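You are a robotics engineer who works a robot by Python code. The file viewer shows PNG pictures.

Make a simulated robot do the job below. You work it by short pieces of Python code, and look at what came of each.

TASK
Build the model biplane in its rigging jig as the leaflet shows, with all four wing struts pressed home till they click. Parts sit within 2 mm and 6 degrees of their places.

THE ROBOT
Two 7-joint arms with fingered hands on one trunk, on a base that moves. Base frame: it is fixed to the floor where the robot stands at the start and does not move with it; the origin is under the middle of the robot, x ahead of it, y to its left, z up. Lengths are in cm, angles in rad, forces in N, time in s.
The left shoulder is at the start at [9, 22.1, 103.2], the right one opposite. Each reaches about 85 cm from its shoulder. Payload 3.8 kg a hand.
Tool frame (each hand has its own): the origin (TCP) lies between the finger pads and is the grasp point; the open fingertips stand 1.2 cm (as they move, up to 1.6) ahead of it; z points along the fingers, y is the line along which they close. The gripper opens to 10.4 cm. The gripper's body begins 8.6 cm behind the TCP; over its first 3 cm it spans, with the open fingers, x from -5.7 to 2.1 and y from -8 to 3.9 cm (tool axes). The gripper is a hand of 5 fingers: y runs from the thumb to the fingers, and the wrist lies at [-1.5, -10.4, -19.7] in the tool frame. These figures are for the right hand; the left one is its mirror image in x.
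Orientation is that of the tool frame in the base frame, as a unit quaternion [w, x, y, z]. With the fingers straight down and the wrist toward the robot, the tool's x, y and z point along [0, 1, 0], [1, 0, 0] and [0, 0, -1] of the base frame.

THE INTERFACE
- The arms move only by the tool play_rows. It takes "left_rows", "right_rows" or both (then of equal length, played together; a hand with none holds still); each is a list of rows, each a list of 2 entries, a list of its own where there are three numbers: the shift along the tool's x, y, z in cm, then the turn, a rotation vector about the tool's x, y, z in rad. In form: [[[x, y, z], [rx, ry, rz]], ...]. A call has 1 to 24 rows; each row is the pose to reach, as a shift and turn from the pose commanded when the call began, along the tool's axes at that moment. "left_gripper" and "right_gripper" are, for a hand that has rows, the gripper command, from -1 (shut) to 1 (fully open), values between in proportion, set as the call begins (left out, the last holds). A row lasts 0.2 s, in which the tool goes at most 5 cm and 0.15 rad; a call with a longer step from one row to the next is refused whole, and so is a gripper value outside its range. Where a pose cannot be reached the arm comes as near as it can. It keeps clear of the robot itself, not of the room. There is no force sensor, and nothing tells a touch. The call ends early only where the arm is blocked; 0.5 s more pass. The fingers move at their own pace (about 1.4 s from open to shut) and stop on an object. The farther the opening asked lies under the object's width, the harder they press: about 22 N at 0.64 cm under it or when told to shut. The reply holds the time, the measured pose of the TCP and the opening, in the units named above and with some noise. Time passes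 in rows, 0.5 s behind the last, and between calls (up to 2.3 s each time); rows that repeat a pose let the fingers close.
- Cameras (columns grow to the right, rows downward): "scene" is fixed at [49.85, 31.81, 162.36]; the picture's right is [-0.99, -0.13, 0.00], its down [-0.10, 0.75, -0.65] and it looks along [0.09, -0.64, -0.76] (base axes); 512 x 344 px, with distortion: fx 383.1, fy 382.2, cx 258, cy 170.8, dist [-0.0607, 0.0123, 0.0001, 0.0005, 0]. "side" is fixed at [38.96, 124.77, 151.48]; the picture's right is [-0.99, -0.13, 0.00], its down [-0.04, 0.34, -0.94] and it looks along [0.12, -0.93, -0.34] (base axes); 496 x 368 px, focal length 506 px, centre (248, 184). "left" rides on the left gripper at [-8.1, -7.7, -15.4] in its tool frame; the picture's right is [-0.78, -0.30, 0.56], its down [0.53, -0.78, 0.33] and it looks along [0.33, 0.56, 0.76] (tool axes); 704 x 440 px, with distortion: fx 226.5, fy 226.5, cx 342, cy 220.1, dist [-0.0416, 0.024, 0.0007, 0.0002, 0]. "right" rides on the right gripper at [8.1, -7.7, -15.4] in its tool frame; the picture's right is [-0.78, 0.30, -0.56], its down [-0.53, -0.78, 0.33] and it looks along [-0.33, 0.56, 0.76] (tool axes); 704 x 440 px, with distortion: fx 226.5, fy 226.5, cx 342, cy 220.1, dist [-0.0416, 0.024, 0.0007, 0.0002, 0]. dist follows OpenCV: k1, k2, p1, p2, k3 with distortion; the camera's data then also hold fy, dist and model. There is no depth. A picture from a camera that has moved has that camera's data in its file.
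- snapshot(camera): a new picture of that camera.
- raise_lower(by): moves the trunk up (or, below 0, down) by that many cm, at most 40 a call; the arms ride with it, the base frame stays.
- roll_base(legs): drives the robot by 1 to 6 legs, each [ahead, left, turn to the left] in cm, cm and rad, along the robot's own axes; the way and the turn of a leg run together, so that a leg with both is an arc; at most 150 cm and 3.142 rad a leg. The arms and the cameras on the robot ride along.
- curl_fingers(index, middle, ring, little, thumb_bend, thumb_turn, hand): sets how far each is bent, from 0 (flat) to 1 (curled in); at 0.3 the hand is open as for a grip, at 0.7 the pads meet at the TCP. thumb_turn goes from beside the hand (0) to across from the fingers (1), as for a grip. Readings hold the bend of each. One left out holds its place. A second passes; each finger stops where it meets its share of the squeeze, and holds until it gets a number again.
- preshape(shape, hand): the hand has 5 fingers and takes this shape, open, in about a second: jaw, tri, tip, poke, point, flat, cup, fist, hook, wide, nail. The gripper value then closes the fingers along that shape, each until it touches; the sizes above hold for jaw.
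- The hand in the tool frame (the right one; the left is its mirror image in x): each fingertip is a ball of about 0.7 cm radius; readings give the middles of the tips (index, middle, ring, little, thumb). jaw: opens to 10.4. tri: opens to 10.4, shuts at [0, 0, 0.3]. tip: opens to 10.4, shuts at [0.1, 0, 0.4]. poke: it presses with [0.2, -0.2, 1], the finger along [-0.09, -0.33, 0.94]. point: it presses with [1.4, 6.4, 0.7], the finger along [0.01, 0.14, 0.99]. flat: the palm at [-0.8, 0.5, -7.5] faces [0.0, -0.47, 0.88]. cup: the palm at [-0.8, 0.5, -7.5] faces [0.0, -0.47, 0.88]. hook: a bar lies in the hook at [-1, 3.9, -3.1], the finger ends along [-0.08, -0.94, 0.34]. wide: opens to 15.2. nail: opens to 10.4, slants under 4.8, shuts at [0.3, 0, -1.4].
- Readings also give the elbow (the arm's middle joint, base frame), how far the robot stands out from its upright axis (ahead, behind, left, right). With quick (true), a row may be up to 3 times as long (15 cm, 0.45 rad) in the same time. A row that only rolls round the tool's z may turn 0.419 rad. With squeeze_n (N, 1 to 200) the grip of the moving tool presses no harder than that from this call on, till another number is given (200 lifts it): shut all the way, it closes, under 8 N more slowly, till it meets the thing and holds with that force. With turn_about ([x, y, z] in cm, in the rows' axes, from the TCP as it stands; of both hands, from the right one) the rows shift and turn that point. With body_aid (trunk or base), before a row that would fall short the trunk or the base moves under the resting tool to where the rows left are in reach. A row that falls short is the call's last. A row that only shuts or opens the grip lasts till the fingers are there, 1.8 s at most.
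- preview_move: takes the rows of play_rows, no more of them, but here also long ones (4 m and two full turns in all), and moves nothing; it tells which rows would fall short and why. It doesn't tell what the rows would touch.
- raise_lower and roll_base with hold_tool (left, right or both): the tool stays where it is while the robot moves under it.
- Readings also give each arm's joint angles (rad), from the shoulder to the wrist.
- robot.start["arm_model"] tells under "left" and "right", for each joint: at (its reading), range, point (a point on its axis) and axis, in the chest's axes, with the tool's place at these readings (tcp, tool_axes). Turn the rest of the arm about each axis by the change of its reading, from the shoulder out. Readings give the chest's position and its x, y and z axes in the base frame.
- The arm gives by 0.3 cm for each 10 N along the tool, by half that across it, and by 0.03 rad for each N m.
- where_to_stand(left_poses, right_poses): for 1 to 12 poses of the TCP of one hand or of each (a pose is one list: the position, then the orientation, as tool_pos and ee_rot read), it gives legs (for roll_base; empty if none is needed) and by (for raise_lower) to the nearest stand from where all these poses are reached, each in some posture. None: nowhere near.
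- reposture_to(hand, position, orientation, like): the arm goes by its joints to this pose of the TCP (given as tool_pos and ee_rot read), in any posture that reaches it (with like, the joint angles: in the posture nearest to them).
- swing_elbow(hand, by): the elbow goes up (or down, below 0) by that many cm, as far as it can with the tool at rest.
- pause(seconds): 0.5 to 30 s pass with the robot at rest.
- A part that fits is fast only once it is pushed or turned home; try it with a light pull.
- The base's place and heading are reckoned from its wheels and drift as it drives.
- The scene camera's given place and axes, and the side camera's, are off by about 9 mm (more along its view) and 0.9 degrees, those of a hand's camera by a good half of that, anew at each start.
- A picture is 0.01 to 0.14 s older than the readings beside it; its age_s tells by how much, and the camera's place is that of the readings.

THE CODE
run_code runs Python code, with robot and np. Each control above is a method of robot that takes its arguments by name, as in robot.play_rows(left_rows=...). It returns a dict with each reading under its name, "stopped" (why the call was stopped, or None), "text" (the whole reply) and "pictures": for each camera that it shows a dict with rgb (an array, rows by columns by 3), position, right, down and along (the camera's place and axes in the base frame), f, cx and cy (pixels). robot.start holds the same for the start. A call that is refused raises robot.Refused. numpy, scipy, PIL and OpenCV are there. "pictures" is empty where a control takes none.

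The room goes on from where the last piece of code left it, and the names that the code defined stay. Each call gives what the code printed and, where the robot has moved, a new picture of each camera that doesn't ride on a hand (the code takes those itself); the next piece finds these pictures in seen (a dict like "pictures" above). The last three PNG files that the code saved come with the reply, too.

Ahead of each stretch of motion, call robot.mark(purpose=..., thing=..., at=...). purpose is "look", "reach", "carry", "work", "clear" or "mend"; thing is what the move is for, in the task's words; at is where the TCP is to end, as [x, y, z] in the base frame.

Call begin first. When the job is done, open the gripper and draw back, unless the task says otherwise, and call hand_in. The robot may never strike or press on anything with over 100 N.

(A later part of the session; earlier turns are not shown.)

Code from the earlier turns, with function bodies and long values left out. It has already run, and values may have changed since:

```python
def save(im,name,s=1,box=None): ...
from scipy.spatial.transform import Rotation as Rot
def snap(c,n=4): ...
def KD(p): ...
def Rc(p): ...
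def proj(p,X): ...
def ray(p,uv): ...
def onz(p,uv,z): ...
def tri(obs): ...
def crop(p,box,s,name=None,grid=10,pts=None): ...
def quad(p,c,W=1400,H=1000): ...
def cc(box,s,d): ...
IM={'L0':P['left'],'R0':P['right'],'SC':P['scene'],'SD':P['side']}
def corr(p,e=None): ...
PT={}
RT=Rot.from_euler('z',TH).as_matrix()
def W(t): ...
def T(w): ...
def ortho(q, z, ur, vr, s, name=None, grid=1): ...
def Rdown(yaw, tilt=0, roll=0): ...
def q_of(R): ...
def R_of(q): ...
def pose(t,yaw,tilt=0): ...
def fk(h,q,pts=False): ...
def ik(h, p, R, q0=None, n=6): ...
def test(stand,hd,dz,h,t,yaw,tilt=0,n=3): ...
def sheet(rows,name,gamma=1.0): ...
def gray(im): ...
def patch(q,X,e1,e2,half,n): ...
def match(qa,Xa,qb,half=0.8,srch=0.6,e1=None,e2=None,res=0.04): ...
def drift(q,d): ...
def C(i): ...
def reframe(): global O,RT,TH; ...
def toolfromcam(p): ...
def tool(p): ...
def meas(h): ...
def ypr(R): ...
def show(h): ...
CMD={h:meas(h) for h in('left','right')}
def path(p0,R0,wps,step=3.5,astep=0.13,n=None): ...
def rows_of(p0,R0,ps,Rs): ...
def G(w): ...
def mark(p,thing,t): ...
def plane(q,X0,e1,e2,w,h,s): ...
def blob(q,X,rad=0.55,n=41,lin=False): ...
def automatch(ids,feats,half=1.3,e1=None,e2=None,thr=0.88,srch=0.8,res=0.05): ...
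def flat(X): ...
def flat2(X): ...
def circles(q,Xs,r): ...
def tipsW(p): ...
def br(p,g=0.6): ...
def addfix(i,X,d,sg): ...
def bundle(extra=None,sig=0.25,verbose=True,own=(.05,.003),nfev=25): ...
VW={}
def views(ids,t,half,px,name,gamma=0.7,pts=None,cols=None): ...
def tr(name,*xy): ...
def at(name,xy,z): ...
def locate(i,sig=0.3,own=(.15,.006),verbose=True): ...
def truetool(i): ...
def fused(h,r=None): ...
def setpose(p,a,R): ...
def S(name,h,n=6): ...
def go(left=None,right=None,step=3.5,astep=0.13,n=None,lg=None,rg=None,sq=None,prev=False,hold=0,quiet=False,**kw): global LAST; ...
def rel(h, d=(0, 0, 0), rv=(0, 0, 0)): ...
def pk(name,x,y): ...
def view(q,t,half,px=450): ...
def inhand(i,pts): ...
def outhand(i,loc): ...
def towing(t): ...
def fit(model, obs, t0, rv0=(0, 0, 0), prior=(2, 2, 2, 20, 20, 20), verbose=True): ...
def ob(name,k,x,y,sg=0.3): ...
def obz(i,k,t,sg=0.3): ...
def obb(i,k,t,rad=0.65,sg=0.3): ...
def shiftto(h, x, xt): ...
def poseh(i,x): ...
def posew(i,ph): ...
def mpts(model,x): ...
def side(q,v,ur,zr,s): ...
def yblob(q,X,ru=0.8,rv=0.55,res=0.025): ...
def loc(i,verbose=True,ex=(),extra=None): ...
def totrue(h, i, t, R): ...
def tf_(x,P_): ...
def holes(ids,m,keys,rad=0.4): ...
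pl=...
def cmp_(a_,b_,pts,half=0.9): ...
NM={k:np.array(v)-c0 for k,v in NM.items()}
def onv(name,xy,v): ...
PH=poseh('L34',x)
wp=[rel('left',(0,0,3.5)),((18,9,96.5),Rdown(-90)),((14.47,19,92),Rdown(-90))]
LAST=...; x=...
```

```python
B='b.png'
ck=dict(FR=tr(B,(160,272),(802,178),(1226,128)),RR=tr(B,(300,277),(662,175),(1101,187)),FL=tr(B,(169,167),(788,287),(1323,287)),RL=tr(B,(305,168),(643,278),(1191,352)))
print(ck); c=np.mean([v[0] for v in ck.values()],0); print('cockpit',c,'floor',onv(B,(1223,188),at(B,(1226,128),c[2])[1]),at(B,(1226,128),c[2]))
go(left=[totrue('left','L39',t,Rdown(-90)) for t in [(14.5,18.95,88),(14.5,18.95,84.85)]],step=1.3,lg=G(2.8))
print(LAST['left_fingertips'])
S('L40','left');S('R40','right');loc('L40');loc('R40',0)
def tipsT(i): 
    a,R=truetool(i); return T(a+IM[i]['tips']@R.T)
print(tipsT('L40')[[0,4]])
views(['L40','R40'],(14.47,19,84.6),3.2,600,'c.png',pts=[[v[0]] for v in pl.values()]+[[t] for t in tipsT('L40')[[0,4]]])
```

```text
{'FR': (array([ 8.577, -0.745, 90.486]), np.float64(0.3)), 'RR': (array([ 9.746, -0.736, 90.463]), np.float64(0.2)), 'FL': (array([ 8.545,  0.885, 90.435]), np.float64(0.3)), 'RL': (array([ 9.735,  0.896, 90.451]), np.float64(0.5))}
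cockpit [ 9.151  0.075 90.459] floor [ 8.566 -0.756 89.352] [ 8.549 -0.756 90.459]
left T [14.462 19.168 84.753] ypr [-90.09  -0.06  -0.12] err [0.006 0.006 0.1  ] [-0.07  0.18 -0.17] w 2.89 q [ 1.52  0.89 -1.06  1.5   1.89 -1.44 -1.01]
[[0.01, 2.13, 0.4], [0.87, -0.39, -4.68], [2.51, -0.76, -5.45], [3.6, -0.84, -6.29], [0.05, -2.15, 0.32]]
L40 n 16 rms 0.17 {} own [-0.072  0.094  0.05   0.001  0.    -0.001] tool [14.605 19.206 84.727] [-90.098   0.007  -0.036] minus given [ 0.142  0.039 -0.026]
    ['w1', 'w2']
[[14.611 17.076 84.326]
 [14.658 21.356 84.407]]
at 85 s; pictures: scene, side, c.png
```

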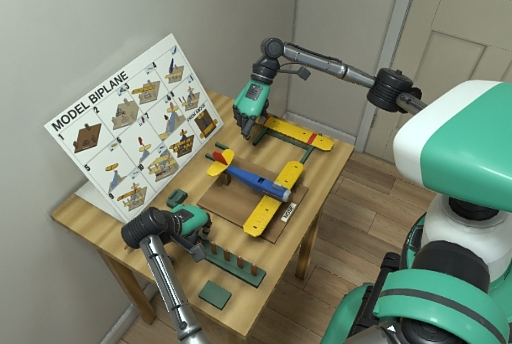

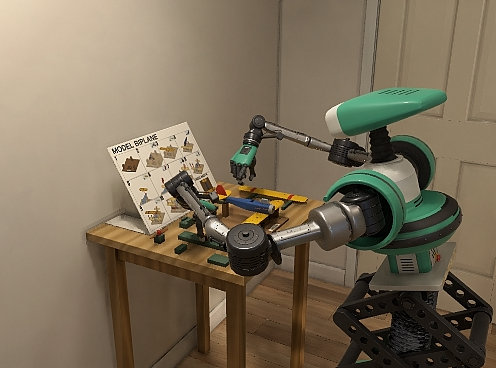

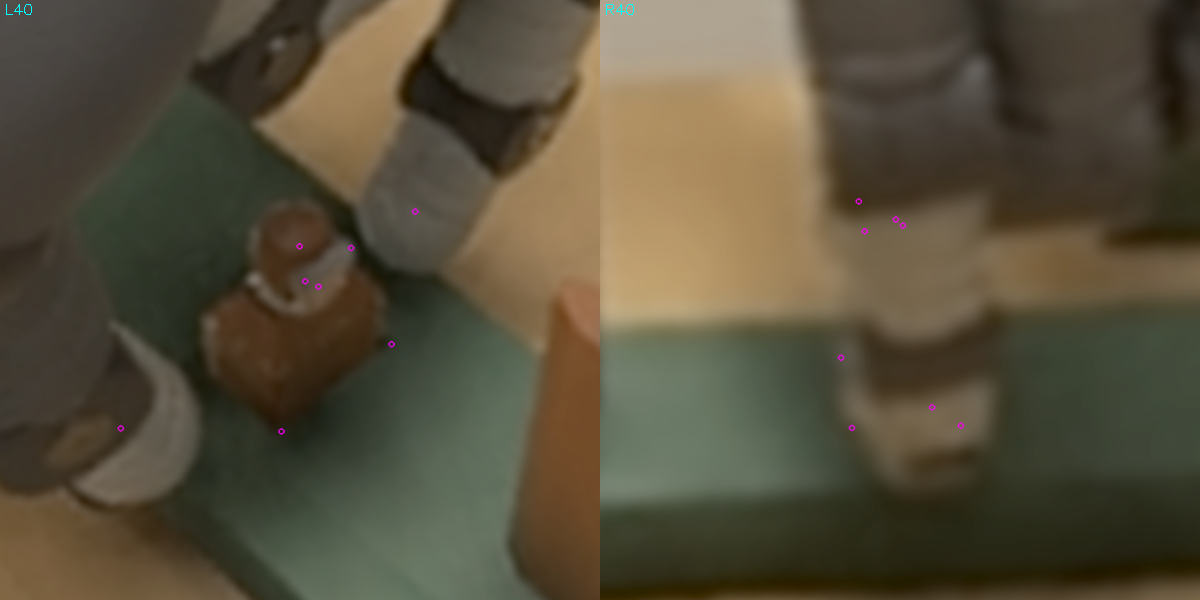

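```python
go(left=[rel('left',(-0.08,-0.28,0.0))],n=1,hold=3,lg=-1,sq=8)
print(LAST['left_fingertips'])
S('L41','left');loc('L41')
print(tipsT('L41')[[0,4]])
views(['L41'],(14.47,19,84.6),3.2,700,'c.png',pts=[[v[0]] for v in pl.values()]+[[t] for t in tipsT('L41')[[0,4]]])
```

```text
left T [14.318 18.843 84.666] ypr [-90.02   0.07  -0.11] err [-0.058 -0.039  0.013] [ 0.06  0.17 -0.1 ] w 1.5 q [ 1.55  0.89 -1.1   1.51  1.9  -1.43 -1.  ]
[[-0.14, 1.13, 0.27], [0.93, -0.32, -4.97], [2.49, -0.67, -5.84], [3.62, -0.9, -6.52], [-0.06, -1.52, 0.31]]
L41 n 15 rms 0.15 {} own [-0.1    0.061  0.043 -0.     0.001 -0.001] tool [14.454 18.824 84.679] [-90.055   0.049  -0.052] minus given [ 0.135 -0.018  0.014]
    ['w1', 'w2']
[[14.312 17.695 84.408]
 [14.395 20.345 84.371]]
at 86 s; pictures: scene, side, c.png
```

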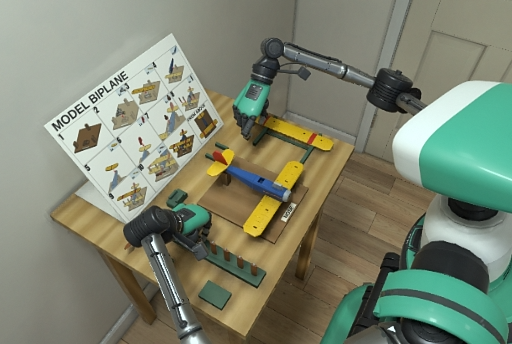

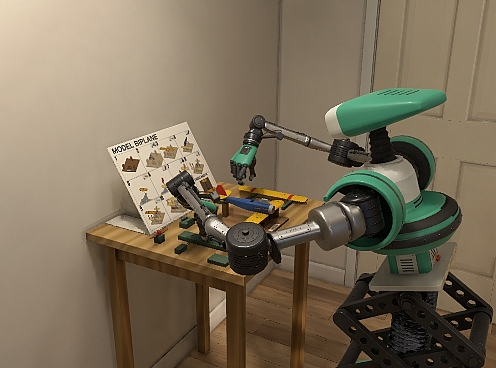

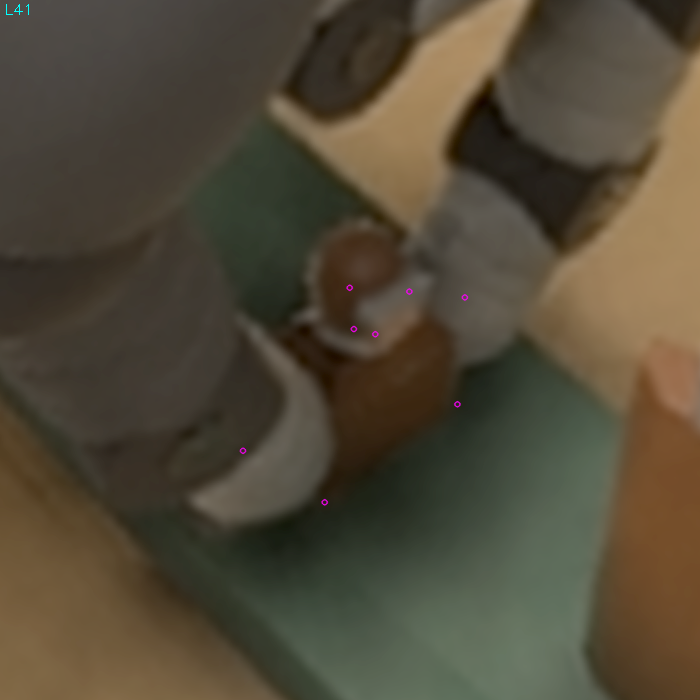

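```python
mark('carry','pilot',(9.15,-0.05,91.6))
wp=[totrue('left','L41',t,Rdown(-90)) for t in [(14.45,18.82,86.7),(14.2,17.5,91),(11.5,8,94.5),(9.4,1.2,94.6),(9.13,-0.05,93.15)]]
if go(left=wp,step=2.2,prev=True):
    go(left=wp,step=2.2)
    print(LAST['left_fingertips'])
    S('L42','left');S('R42','right');S('SC42','scene');loc('L42');loc('R42')
    CK=np.array([(8.56,-0.74,90.46),(9.74,-0.74,90.46),(9.74,0.89,90.46),(8.56,0.89,90.46),(8.56,-0.74,90.46)])
    views(['L42','R42'],(9.15,0,92),2.8,750,'a.png',pts=[[c] for c in CK],gamma=0.6)
```

```text
15 every row is in reach
left T [ 9.014  0.024 93.22 ] ypr [-90.07  -0.01  -0.13] err [-0.039  0.017  0.097] [ 0.02  0.24 -0.21] w 1.24 q [ 1.74  0.57 -1.15  1.66  1.8  -1.36 -0.48]
[[-0.06, 1.26, 0.36], [0.92, -0.28, -5.89], [2.54, -0.39, -6.49], [3.67, -0.58, -7.17], [0.08, -1.38, 0.33]]
L42 n 7 rms 0.16 {} own [-0.054  0.044  0.029  0.001 -0.001 -0.003] tool [ 9.095  0.042 93.209] [-90.173   0.1    -0.055] minus given [ 0.081  0.018 -0.012]
    ['n0', 'u1', 'u2', 'w1', 'w2', 'w3', 'w4']
R42 n 19 rms 0.11 {} own [ 0.011  0.012  0.035 -0.    -0.     0.001] tool [ 18.947 -14.054  89.885] [89.928  0.128 -0.407] minus given [ 0.033  0.018 -0.019]
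    ['u2', 'w1', 'w3', 'w4']
at 90 s; pictures: scene, side, a.png
```

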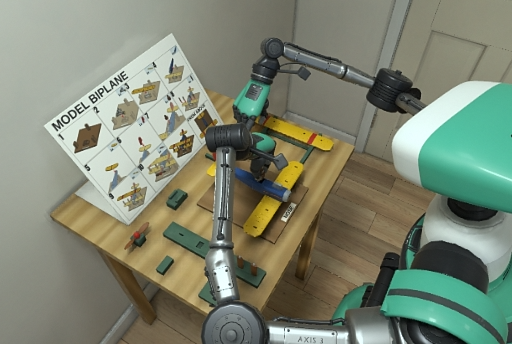

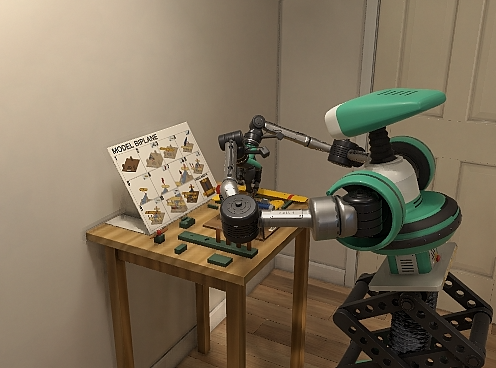

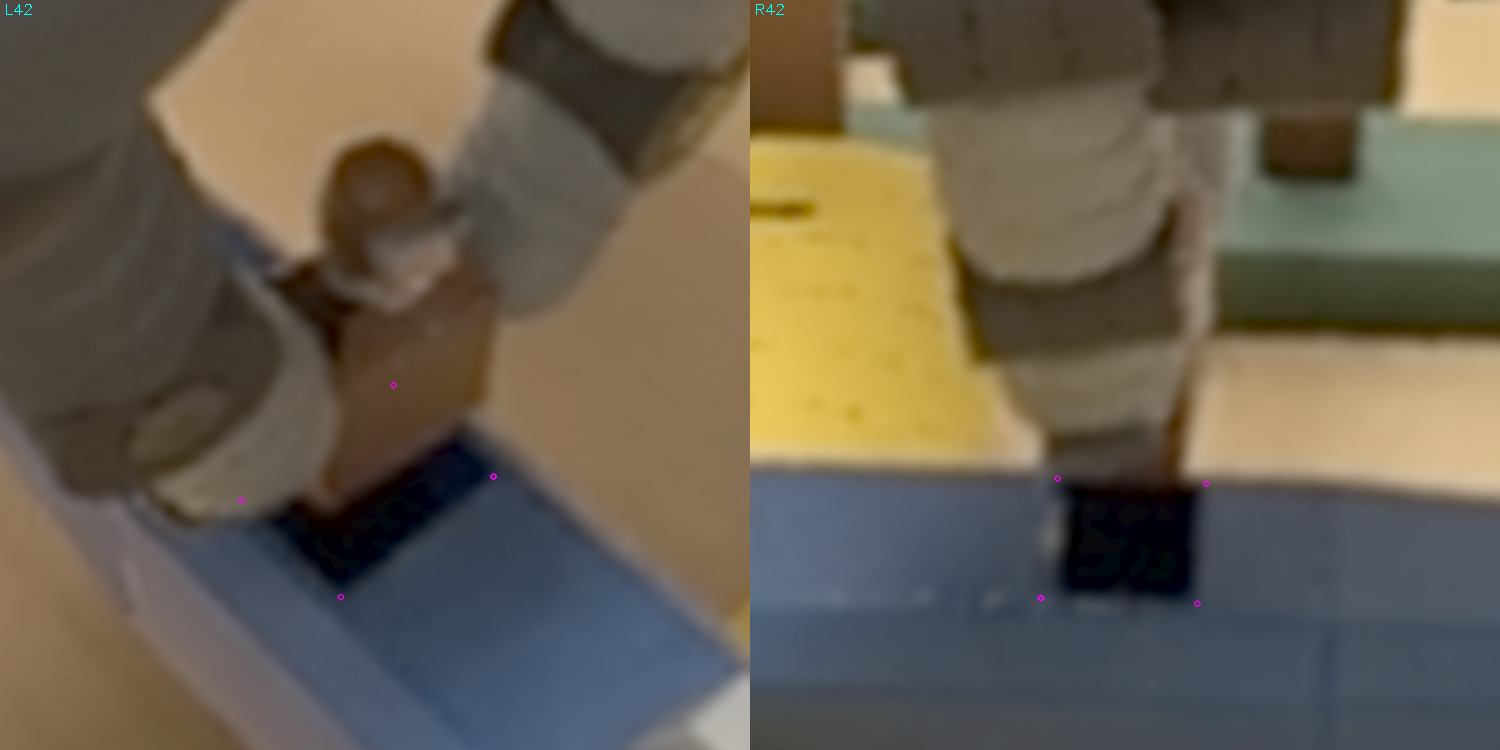

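```python
def enh(name,out,lo=1,hi=97,sat=1.6):
    ids,vs,px,cols=VW[name]; o=[]
    for v in vs:
        a=v['rgb'].astype(np.float32); g=a.mean(2,keepdims=True); a=g+(a-g)*sat
        l,h=np.percentile(g,[lo,hi]); o.append(np.clip((a-l)/(h-l)*255,0,255).astype(np.uint8))
    sheet([o[j:j+cols] for j in range(0,len(o),cols)],out)
for i,h in[('L42','left'),('R42','right')]:
    IM[i]['rgb']=snap(h,24)['rgb']
views(['L42','R42'],(9.15,0,91.7),1.9,750,'a.png',gamma=0.55); enh('a.png','a.png',hi=80)
views(['SC42','R42'],(14.45,19,83.5),1.9,400,'b.png',gamma=0.55)
```

```text
at 90 s; pictures: a.png, b.png
```

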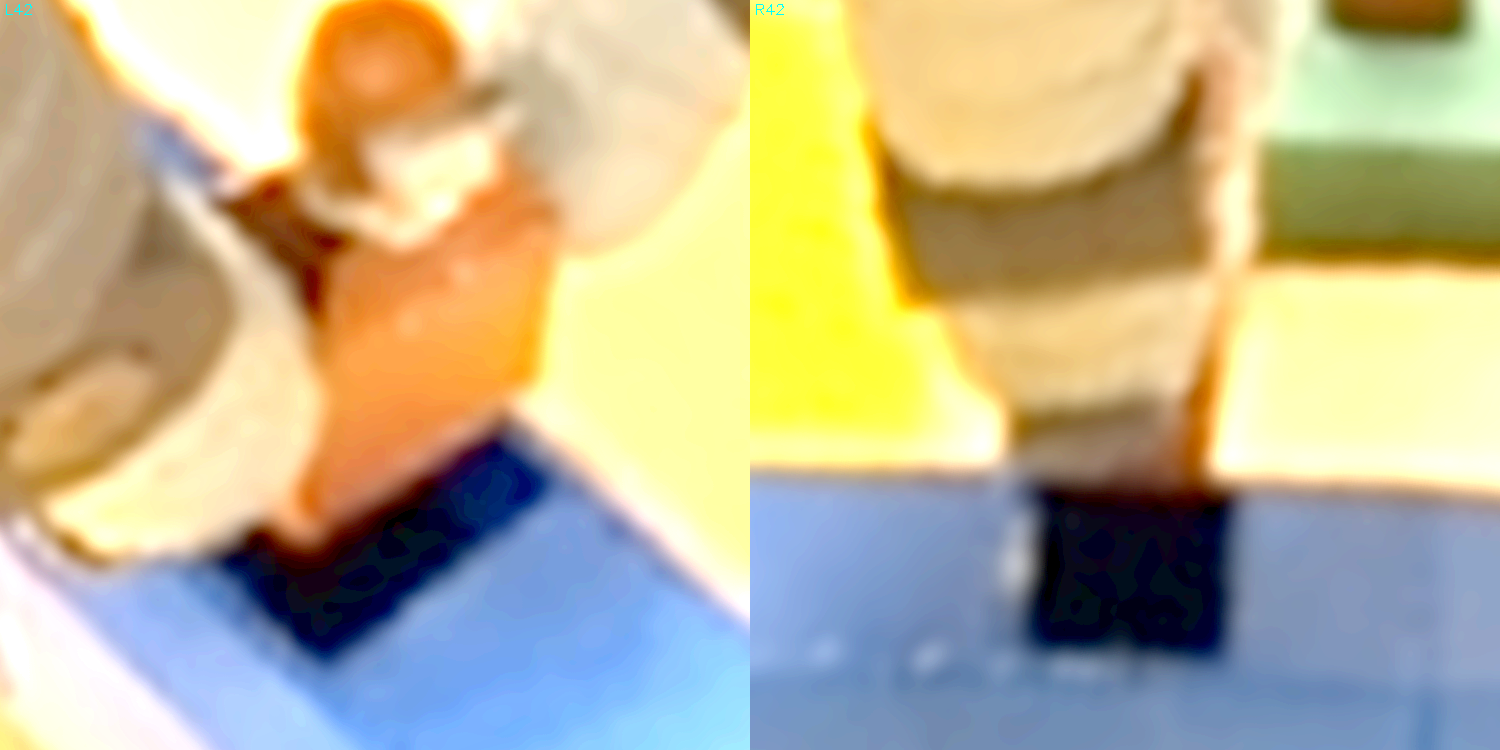

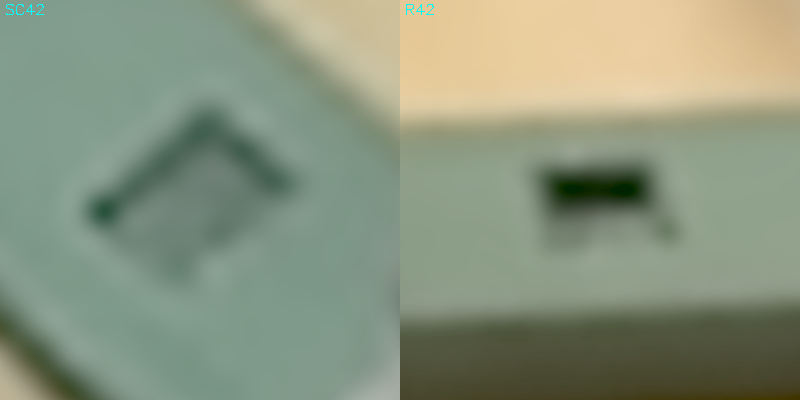

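```python
PM={k:np.array(v,float) for k,v in dict(bFL=(-.5,.75,0),bFR=(-.5,-.75,0),bRR=(.5,-.75,0),bRL=(.5,.75,0),tFR=(-.5,-.75,1.15),tFL=(-.5,.75,1.15),tRR=(.5,-.75,1.15),tRL=(.5,.75,1.15),head=(0.02,0,2.3),gL=(-.42,.33,2.42),gR=(-.42,-.33,2.42)).items()}
BOX=[PM[k] for k in['bFL','bFR','bRR','bRL','bFL','tFL','tFR','bFR','tFR','tRR','bRR','tRR','tRL','bRL','tRL','tFL']]
x0=np.array([14.47,18.98,83.2,0,0,0])
A='a.png'
x=posew('L42',poseh('L41',x0)); print(x)
obs=[ob(A,'bFL',305,555),ob(A,'bFR',535,385),ob(A,'tFR',560,215,.6),ob(A,'head',378,72),ob(A,'bFR',1008,492,.6),ob(A,'bRR',1200,500,.6)]
x=fit(PM,obs,x[:3],prior=(.3,.3,.25,5,5,5))
views(['L42','R42'],(9.15,0,92.3),2.1,600,'b.png',gamma=0.55,pts=[tf_(x,BOX),CK,[mpts(PM,x)['head']]])
views(['L39','R11','L31'],(14.47,19,84.4),1.8,450,'c.png',gamma=0.55,pts=[tf_(x0,BOX),[mpts(PM,x0)['head']]])
```

```text
[ 9.112  0.199 91.729  0.051  0.003 -0.118]
bFL le [-0.67 -1.2 ] bFR le [0.32 0.04] tFR le [0.85 0.76] head le [0.14 0.11] bFR ri [ 0.67 -0.45] bRR ri [0.65 0.35] 
pose [ 9.126  0.108 91.536  7.745  5.219  0.838] sd [0.039 0.034 0.039 1.267 1.341 2.762]
at 90 s; pictures: b.png, c.png
```

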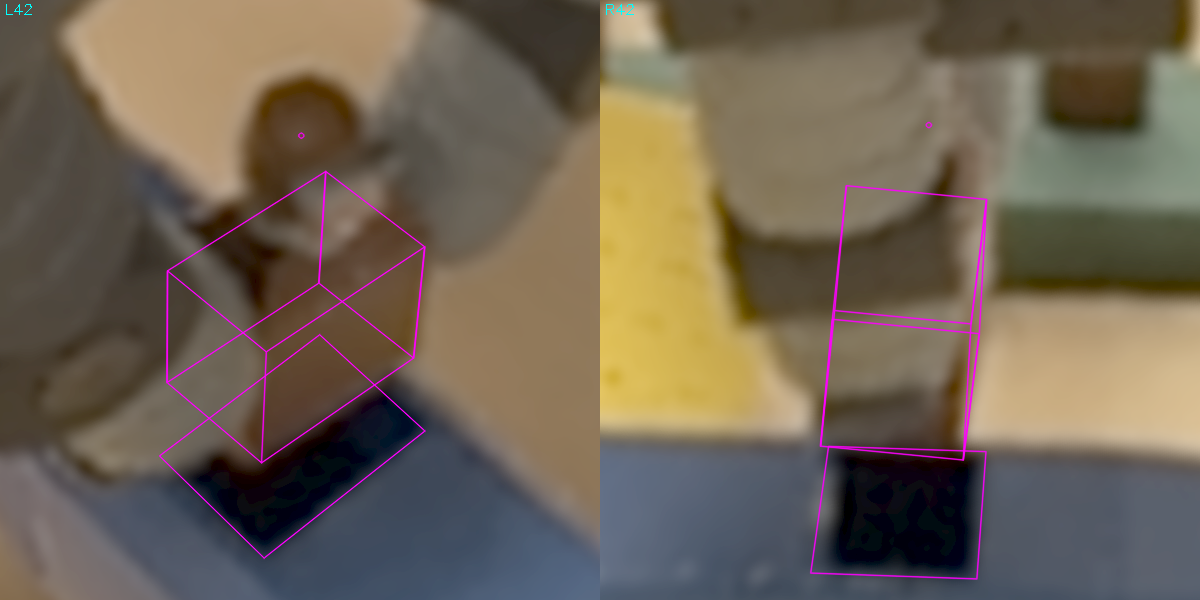

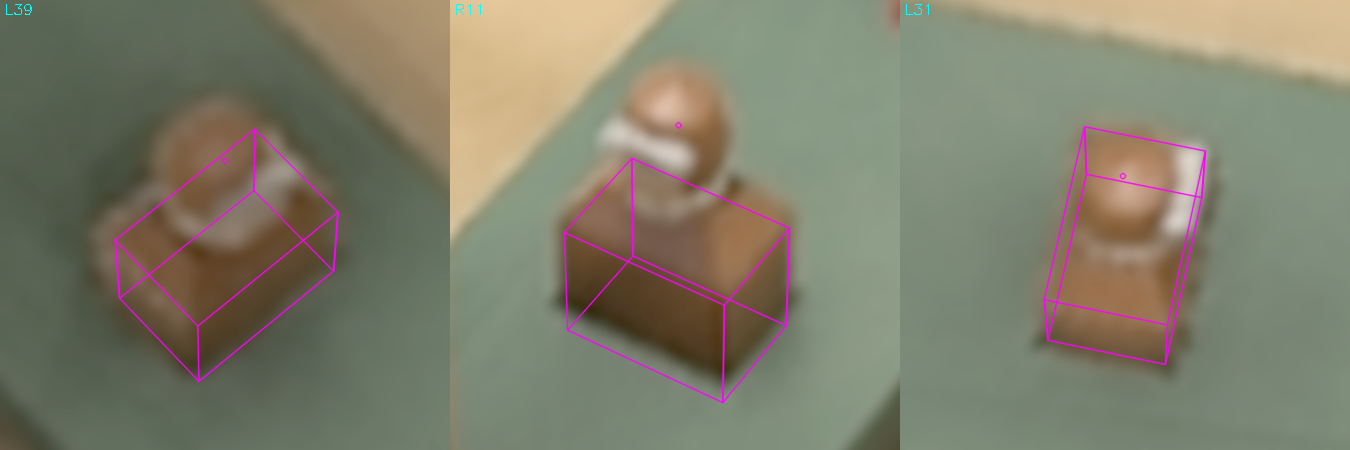

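```python
for k in PM:
    if k[0]=='t': PM[k][2]=1.38
    if k[0] in 'tb': PM[k][1]=np.sign(PM[k][1])*0.76
PM['head'][2]=2.47
BOX=[PM[k] for k in['bFL','bFR','bRR','bRL','bFL','tFL','tFR','bFR','tFR','tRR','bRR','tRR','tRL','bRL','tRL','tFL']]
x=fit(PM,obs,(9.11,0.2,91.58),prior=(.3,.3,.1,5,5,5))
PH=poseh('L42',x)
go(left=[shiftto('left',x,np.r_[9.16,0.07,90.7,x[3:]*0.3])],n=3)
S('L43','left',20);S('R43','right',20);loc('L43');loc('R43',0)
x=posew('L43',PH); print(x)
views(['L43','R43'],(9.15,0,91.2),1.9,750,'a.png',gamma=0.55); enh('a.png','a.png',hi=88,sat=1.3)
views(['L43','R43'],(9.15,0,91.5),2.1,500,'b.png',gamma=0.55,pts=[tf_(x,BOX),CK,[mpts(PM,x)['head']]])
```

```text
bFL le [-0.36 -0.56] bFR le [0.46 0.09] tFR le [-0.    0.22] head le [0.12 0.08] bFR ri [ 0.58 -0.38] bRR ri [0.7  0.23] 
pose [ 9.141  0.11  91.513  5.237  2.401 -0.723] sd [0.029 0.03  0.036 1.014 1.064 1.861]
left T [ 8.897  0.097 92.336] ypr [-89.55  -3.4    1.81] err [-0.128  0.028  0.025] [ 0.31 -0.04 -0.14] w 1.23 q [ 1.69  0.62 -1.13  1.73  1.78 -1.29 -0.49]
L43 n 6 rms 0.19 {} own [-0.091  0.073  0.007  0.001 -0.    -0.003] tool [ 9.015  0.135 92.358] [-89.653  -3.309   1.896] minus given [0.117 0.038 0.022]
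    ['n0', 'u1', 'w1', 'w2', 'w3', 'w4']
[ 9.118  0.103 90.663  1.831  0.451 -0.131]
at 91 s; pictures: scene, side, a.png, b.png
```

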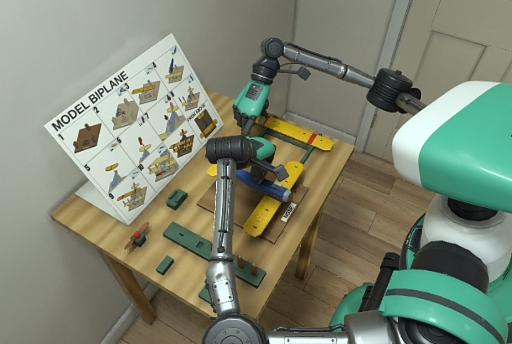

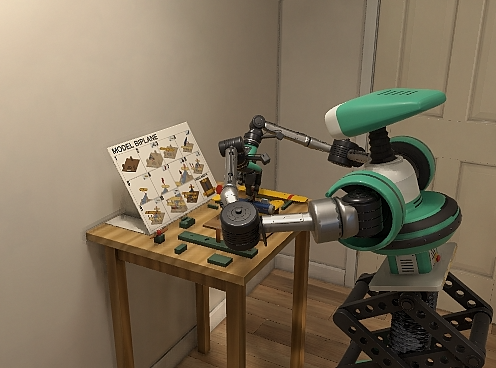

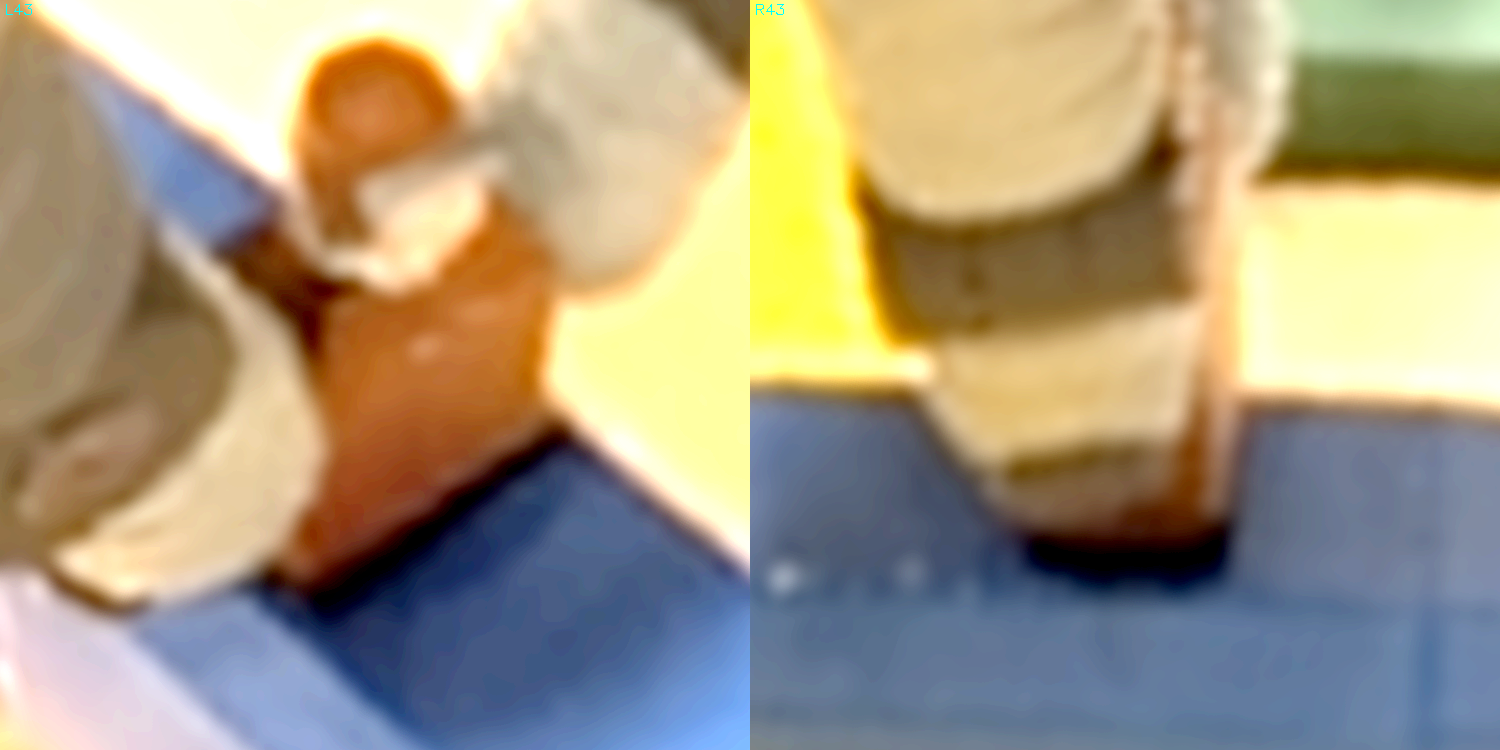

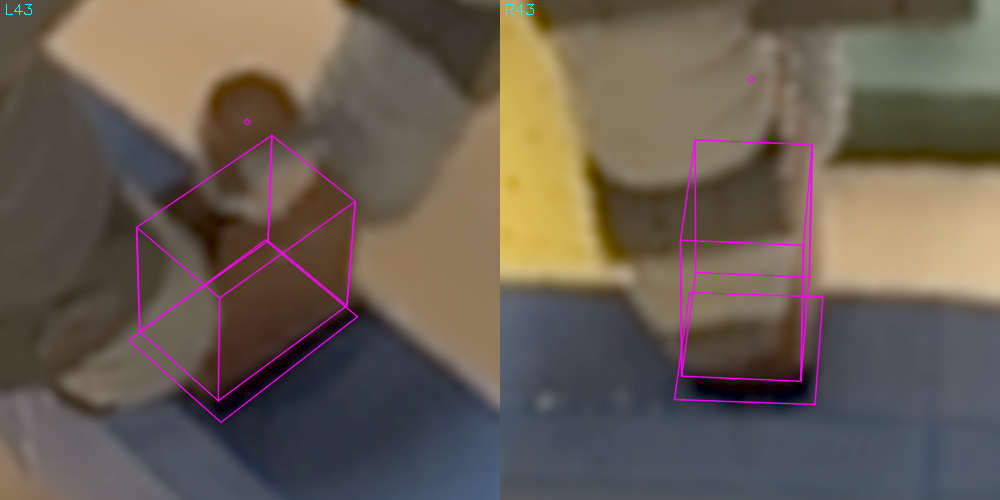

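```python
go(left=[rel('left',(0.035,-0.035,-0.75))],n=4)
S('L44','left',12);S('R44','right',12);loc('L44');loc('R44',0)
x=posew('L44',PH); print(x)
views(['L44','R44'],(9.15,0,91.0),2.3,600,'b.png',gamma=0.55,pts=[[mpts(PM,x)[k]] for k in('head','tFR','tFL')]+[[c] for c in CK])
```

```text
left T [ 8.992  0.04  91.597] ypr [-89.5   -3.38   1.82] err [-0.068  0.006  0.037] [ 0.32 -0.05 -0.09] w 1.23 q [ 1.68  0.62 -1.13  1.73  1.78 -1.28 -0.5 ]
L44 n 7 rms 0.19 {} own [-0.072  0.117  0.013  0.001 -0.    -0.003] tool [ 9.12   0.112 91.587] [-89.614  -3.288   1.907] minus given [ 0.128  0.072 -0.01 ]
    ['n0', 'u1', 'u2', 'w1', 'w2', 'w3', 'w4']
[ 9.224  0.08  89.892  1.852  0.441 -0.091]
at 92 s; pictures: scene, side, b.png
```

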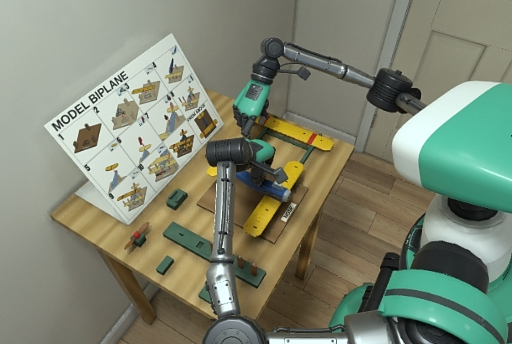

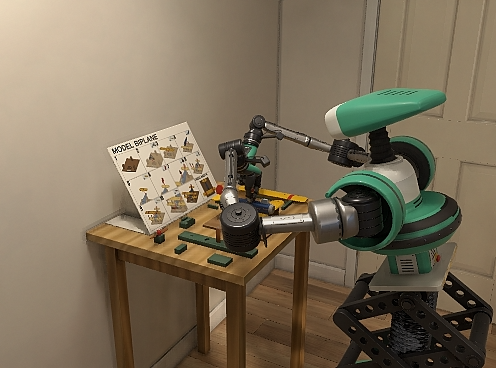

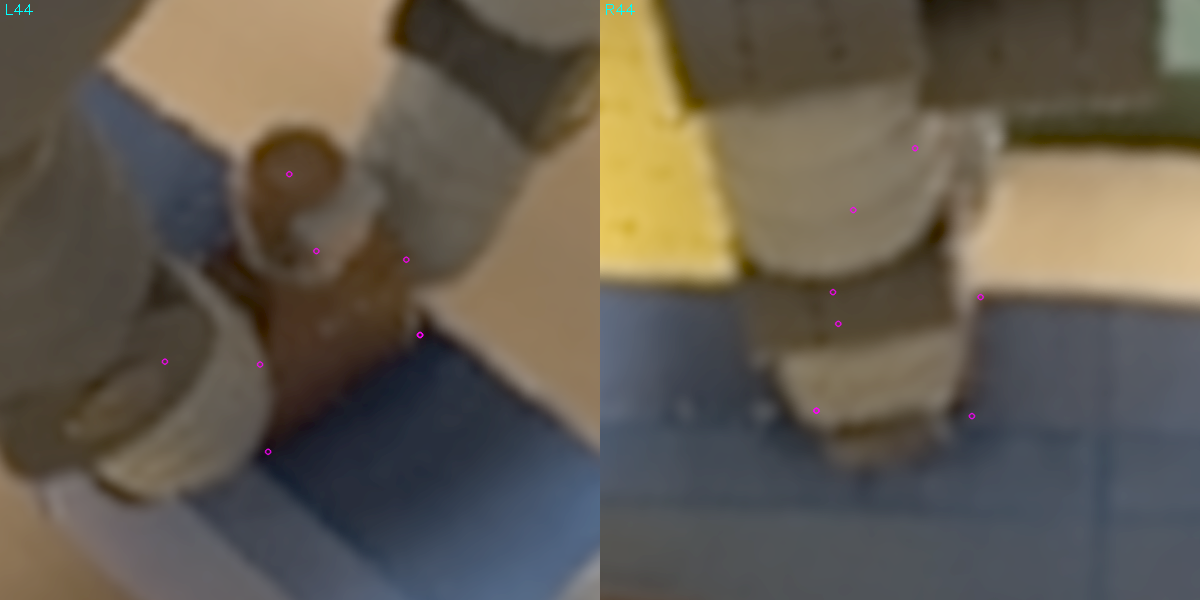

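```python
mark('clear','pilot',(9.1,0.1,91.6))
go(left=[rel('left')],n=1,lg=G(2.8))
S('L45','left',10);S('R45','right',10);loc('L45',0);loc('R45',0)
xp=np.array([9.16,0.07,89.36,0,0,0])
views(['L45','R45'],(9.15,0,91.0),2.3,500,'b.png',gamma=0.55,pts=[[mpts(PM,xp)[k]] for k in('head','tFR','tFL')]+[[c] for c in CK])
views(['L39','L31','R11','L16','R39','L15'],(10.5,19.05,86.2),3,480,'a.png',cols=3)
```

```text
left T [ 8.97   0.005 91.599] ypr [-89.54  -3.39   1.82] err [-0.09  -0.029  0.039] [ 0.32 -0.04 -0.13] w 2.74 q [ 1.68  0.62 -1.13  1.73  1.78 -1.28 -0.5 ]
at 94 s; pictures: scene, side, b.png, a.png
```

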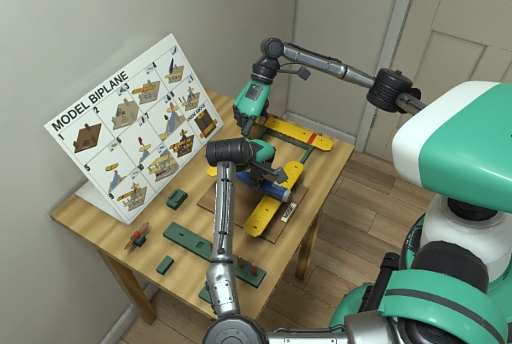

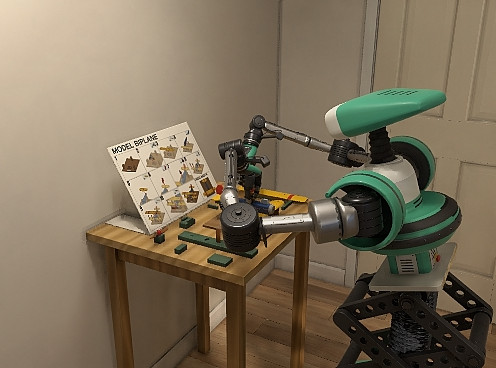

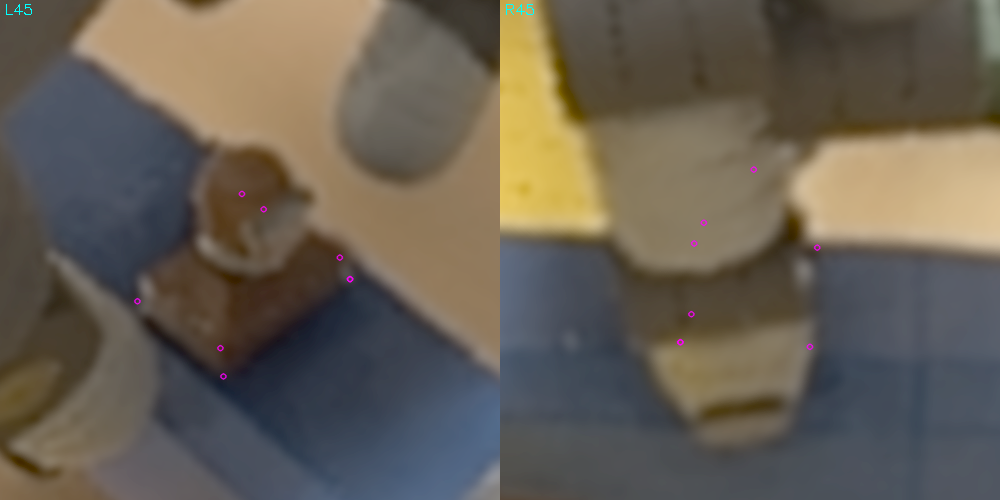

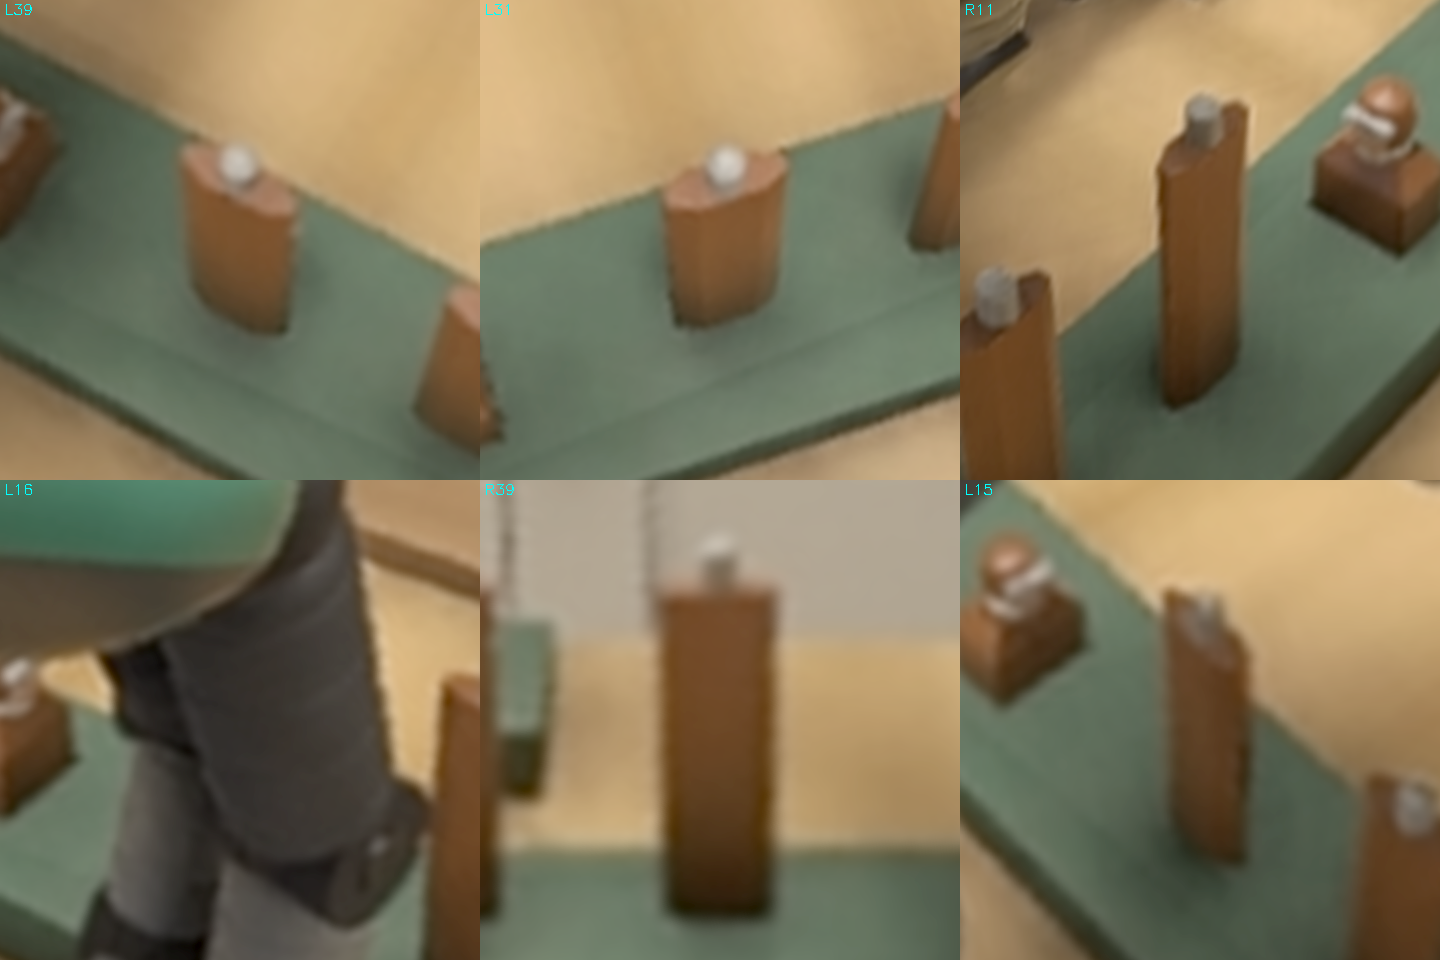

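```python
A='a.png'
print('pin',tr(A,(239,160),(726,161),(1202,102),(718,545),(1206,600)),'tf',tr(A,(297,210),(786,156),(1163,168),(661,593),(1244,660)),'tr',tr(A,(182,152),(664,198),(1243,104),(778,593),(1170,592)),'bf',tr(A,(286,330),(1168,406),(665,912),(1238,862)))
OFFL=np.array([0.12,0.03,0.0])   # left tool as the pictures place it, less the readings
mark('reach','wing strut',(10.5,18.95,87.15))
def Lp(t,R=None): return (np.array(t,float)-OFFL,Rdown(-90) if R is None else R)
CMD['left']=fused('left')
wp=[Lp((9.1,0.1,94.5)),Lp((9.8,10,95)),Lp((10.5,18.3,91.5)),Lp((10.5,18.93,89.3)),Lp((10.5,18.93,87.15))]
if go(left=wp,step=2.6,prev=True):
    go(left=wp,step=2.6,lg=G(2.4))
    print(LAST['left_fingertips'])
    S('L46','left',10);S('R46','right',10);loc('L46');loc('R46',0)
    print(tipsT('L46')[[0,4]])
    views(['L46','R46'],(10.5,19,86.3),3.2,600,'c.png',pts=[[t] for t in tipsT('L46')[[0,4]]]+[[(10.5,19.04,88.65)]])
    views(['L46','R46'],(9.15,0,91.0),2.3,400,'b.png',gamma=0.7,pts=[[mpts(PM,xp)[k]] for k in('head',)]+[[c] for c in CK])
```

```text
pin (array([10.477, 19.011, 88.609]), np.float64(0.9)) tf (array([ 9.763, 18.986, 88.05 ]), np.float64(1.1)) tr (array([11.219, 18.983, 88.005]), np.float64(0.9)) bf (array([ 9.798, 18.994, 83.529]), np.float64(0.3))
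13 every row is in reach
left T [10.377 18.735 87.01 ] ypr [-89.98  -0.11  -0.08] err [-0.003 -0.165 -0.14 ] [-0.11  0.08  0.02] w 2.43 q [ 1.54  1.01 -1.06  1.7   1.94 -1.42 -0.91]
[[0.01, 1.91, 0.3], [0.97, -0.48, -4.73], [2.53, -0.73, -5.52], [3.59, -0.76, -6.19], [-0.03, -1.98, 0.28]]
L46 n 13 rms 0.14 {} own [-0.022  0.086 -0.03   0.     0.001 -0.   ] tool [10.454 18.812 87.03 ] [-89.941  -0.125  -0.009] minus given [0.078 0.077 0.019]
    ['n0', 'w1', 'w2']
[[10.466 16.901 86.734]
 [10.422 20.791 86.745]]
at 97 s; pictures: scene, side, c.png, b.png
```

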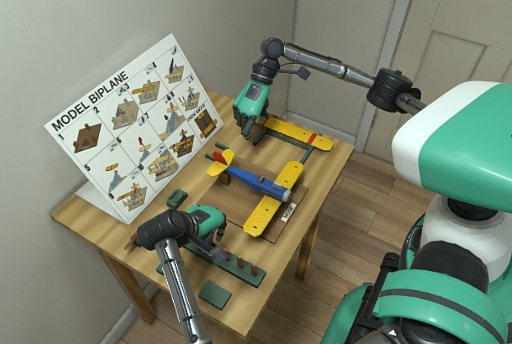

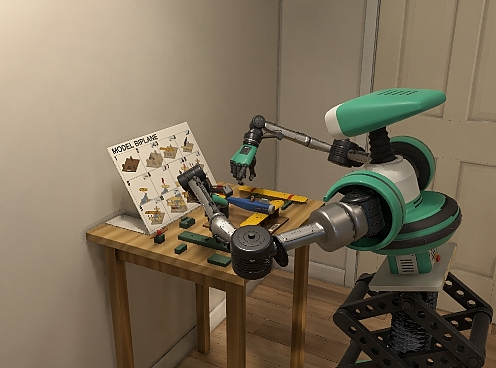

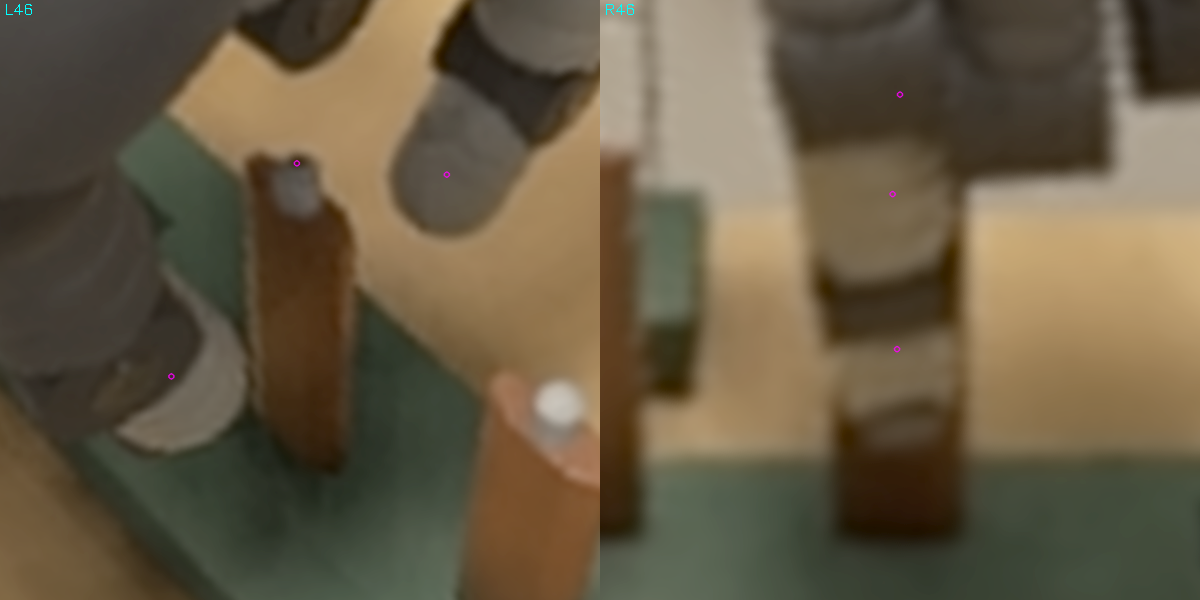

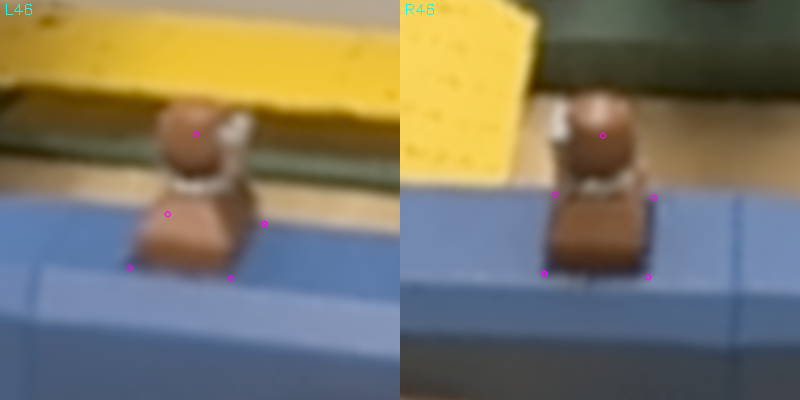

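```python
go(left=[rel('left',(0.04,0.08,0.05))],n=1,hold=3,lg=-1,sq=10)
print(LAST['left_fingertips'])
S('L47','left',10);loc('L47'); print(tipsT('L47')[[0,4]])
SM={k:np.array(v,float) for k,v in dict(pin=(0,0,5.08),tf=(-.72,0,4.5),tr=(.72,0,4.5),bf=(-.72,0,0),br=(.72,0,0)).items()}
xs=np.array([10.49,18.99,83.53,0,0,0]); PH=poseh('L47',xs); print(PH[0])
views(['L47'],(10.5,19,86.3),3.2,500,'c.png',pts=[[v] for v in mpts(SM,xs).values()])
def tcp_for(i,ph,xt):
    Rt=Rot.from_rotvec(np.radians(np.array(xt[3:],float))).as_matrix(); R=Rt@ph[1].T
    return np.array(xt[:3])-R@ph[0],R
t,R=tcp_for('L47',PH,(4.73,-10.48,88.7,0,0,0)); print(t,ypr(RT@R))
mark('carry','wing strut',t-[0,0,1.2])
a=T(truetool('L47')[0])
Lw=[totrue('left','L47',p,Rdown(-90)) for p in [a+[0,0,2],a+[-0.5,-2,7],(7.8,7,98),(5.5,-5,98),t+[0.1,0.8,2.5],t]]
Rw=[((17,-20,91),Rdown(90)),((15,-25.7,88.5),Rdown(90))]
if go(left=Lw,right=Rw,step=3,prev=True):
    go(left=Lw,right=Rw,step=3,lg=-1,sq=22)
    print(LAST['left_fingertips'])
    S('L48','left',12);S('R48','right',12);S('SC48','scene');loc('L48');loc('R48')
    x=posew('L48',PH); print(x)
    views(['L48','R48'],(4.73,-10.48,90.3),4,750,'a.png',pts=[[v] for v in mpts(SM,x).values()]+[[T(PT['w4'])]])
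```

```text
left T [10.419 18.872 87.087] ypr [-89.95  -0.14  -0.07] err [-0.001 -0.108 -0.113] [-0.14  0.07  0.05] w 0.16 q [ 1.54  1.01 -1.06  1.7   1.94 -1.42 -0.91]
[[-0.03, 0.75, 0.43], [0.93, -0.38, -4.93], [2.48, -0.68, -5.69], [3.68, -0.77, -6.28], [0.03, -0.87, 0.32]]
L47 n 13 rms 0.14 {} own [-0.036  0.103 -0.004  0.001  0.001 -0.001] tool [10.525 18.947 87.087] [-89.94   -0.137   0.01 ] minus given [ 0.105  0.075 -0.001]
    ['n0', 'w1', 'w2']
[[10.495 18.196 86.659]
 [10.554 19.816 86.765]]
[-0.035 -0.052  3.557]
[  4.765 -10.523  92.257] [-89.94   -0.137   0.01 ]
16 every row is in reach
left T [  4.582 -10.546  92.213] ypr [-89.95  -0.13  -0.  ] err [-0.078 -0.056 -0.157] [-0.26 -0.01  0.11] w 0.07 q [ 1.79  0.34 -1.25  1.67  1.7  -1.24 -0.25]
right T [ 15.134 -25.86   88.494] ypr [89.89  0.16 -0.44] err [ 0.134 -0.16  -0.006] [-0.16 -0.44 -0.11] w 4.31 q [ 1.56  0.93 -0.96  1.35  1.91 -1.62 -1.13]
[[-0.1, 0.57, 0.42], [0.92, -0.18, -5.9], [2.43, -0.43, -6.54], [3.74, -0.47, -7.02], [-0.03, -0.71, 0.2]]
L48 n 5 rms 0.23 {} own [-0.045  0.033 -0.005  0.001 -0.001 -0.001] tool [  4.632 -10.509  92.22 ] [-89.998  -0.021   0.019] minus given [0.051 0.037 0.007]
    ['n0', 'n1', 'u1', 'u2', 'w3']
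R48 n 20 rms 0.14 {} own [-0.031  0.047  0.108 -0.001  0.    -0.   ] tool [ 15.152 -25.825  88.379] [89.93   0.101 -0.38 ] minus given [ 0.018  0.035 -0.115]
    ['u1', 'u2', 'w4']
[  4.598 -10.458  88.664   0.116  -0.01   -0.058]
at 102 s; pictures: scene, side, c.png, a.png
```

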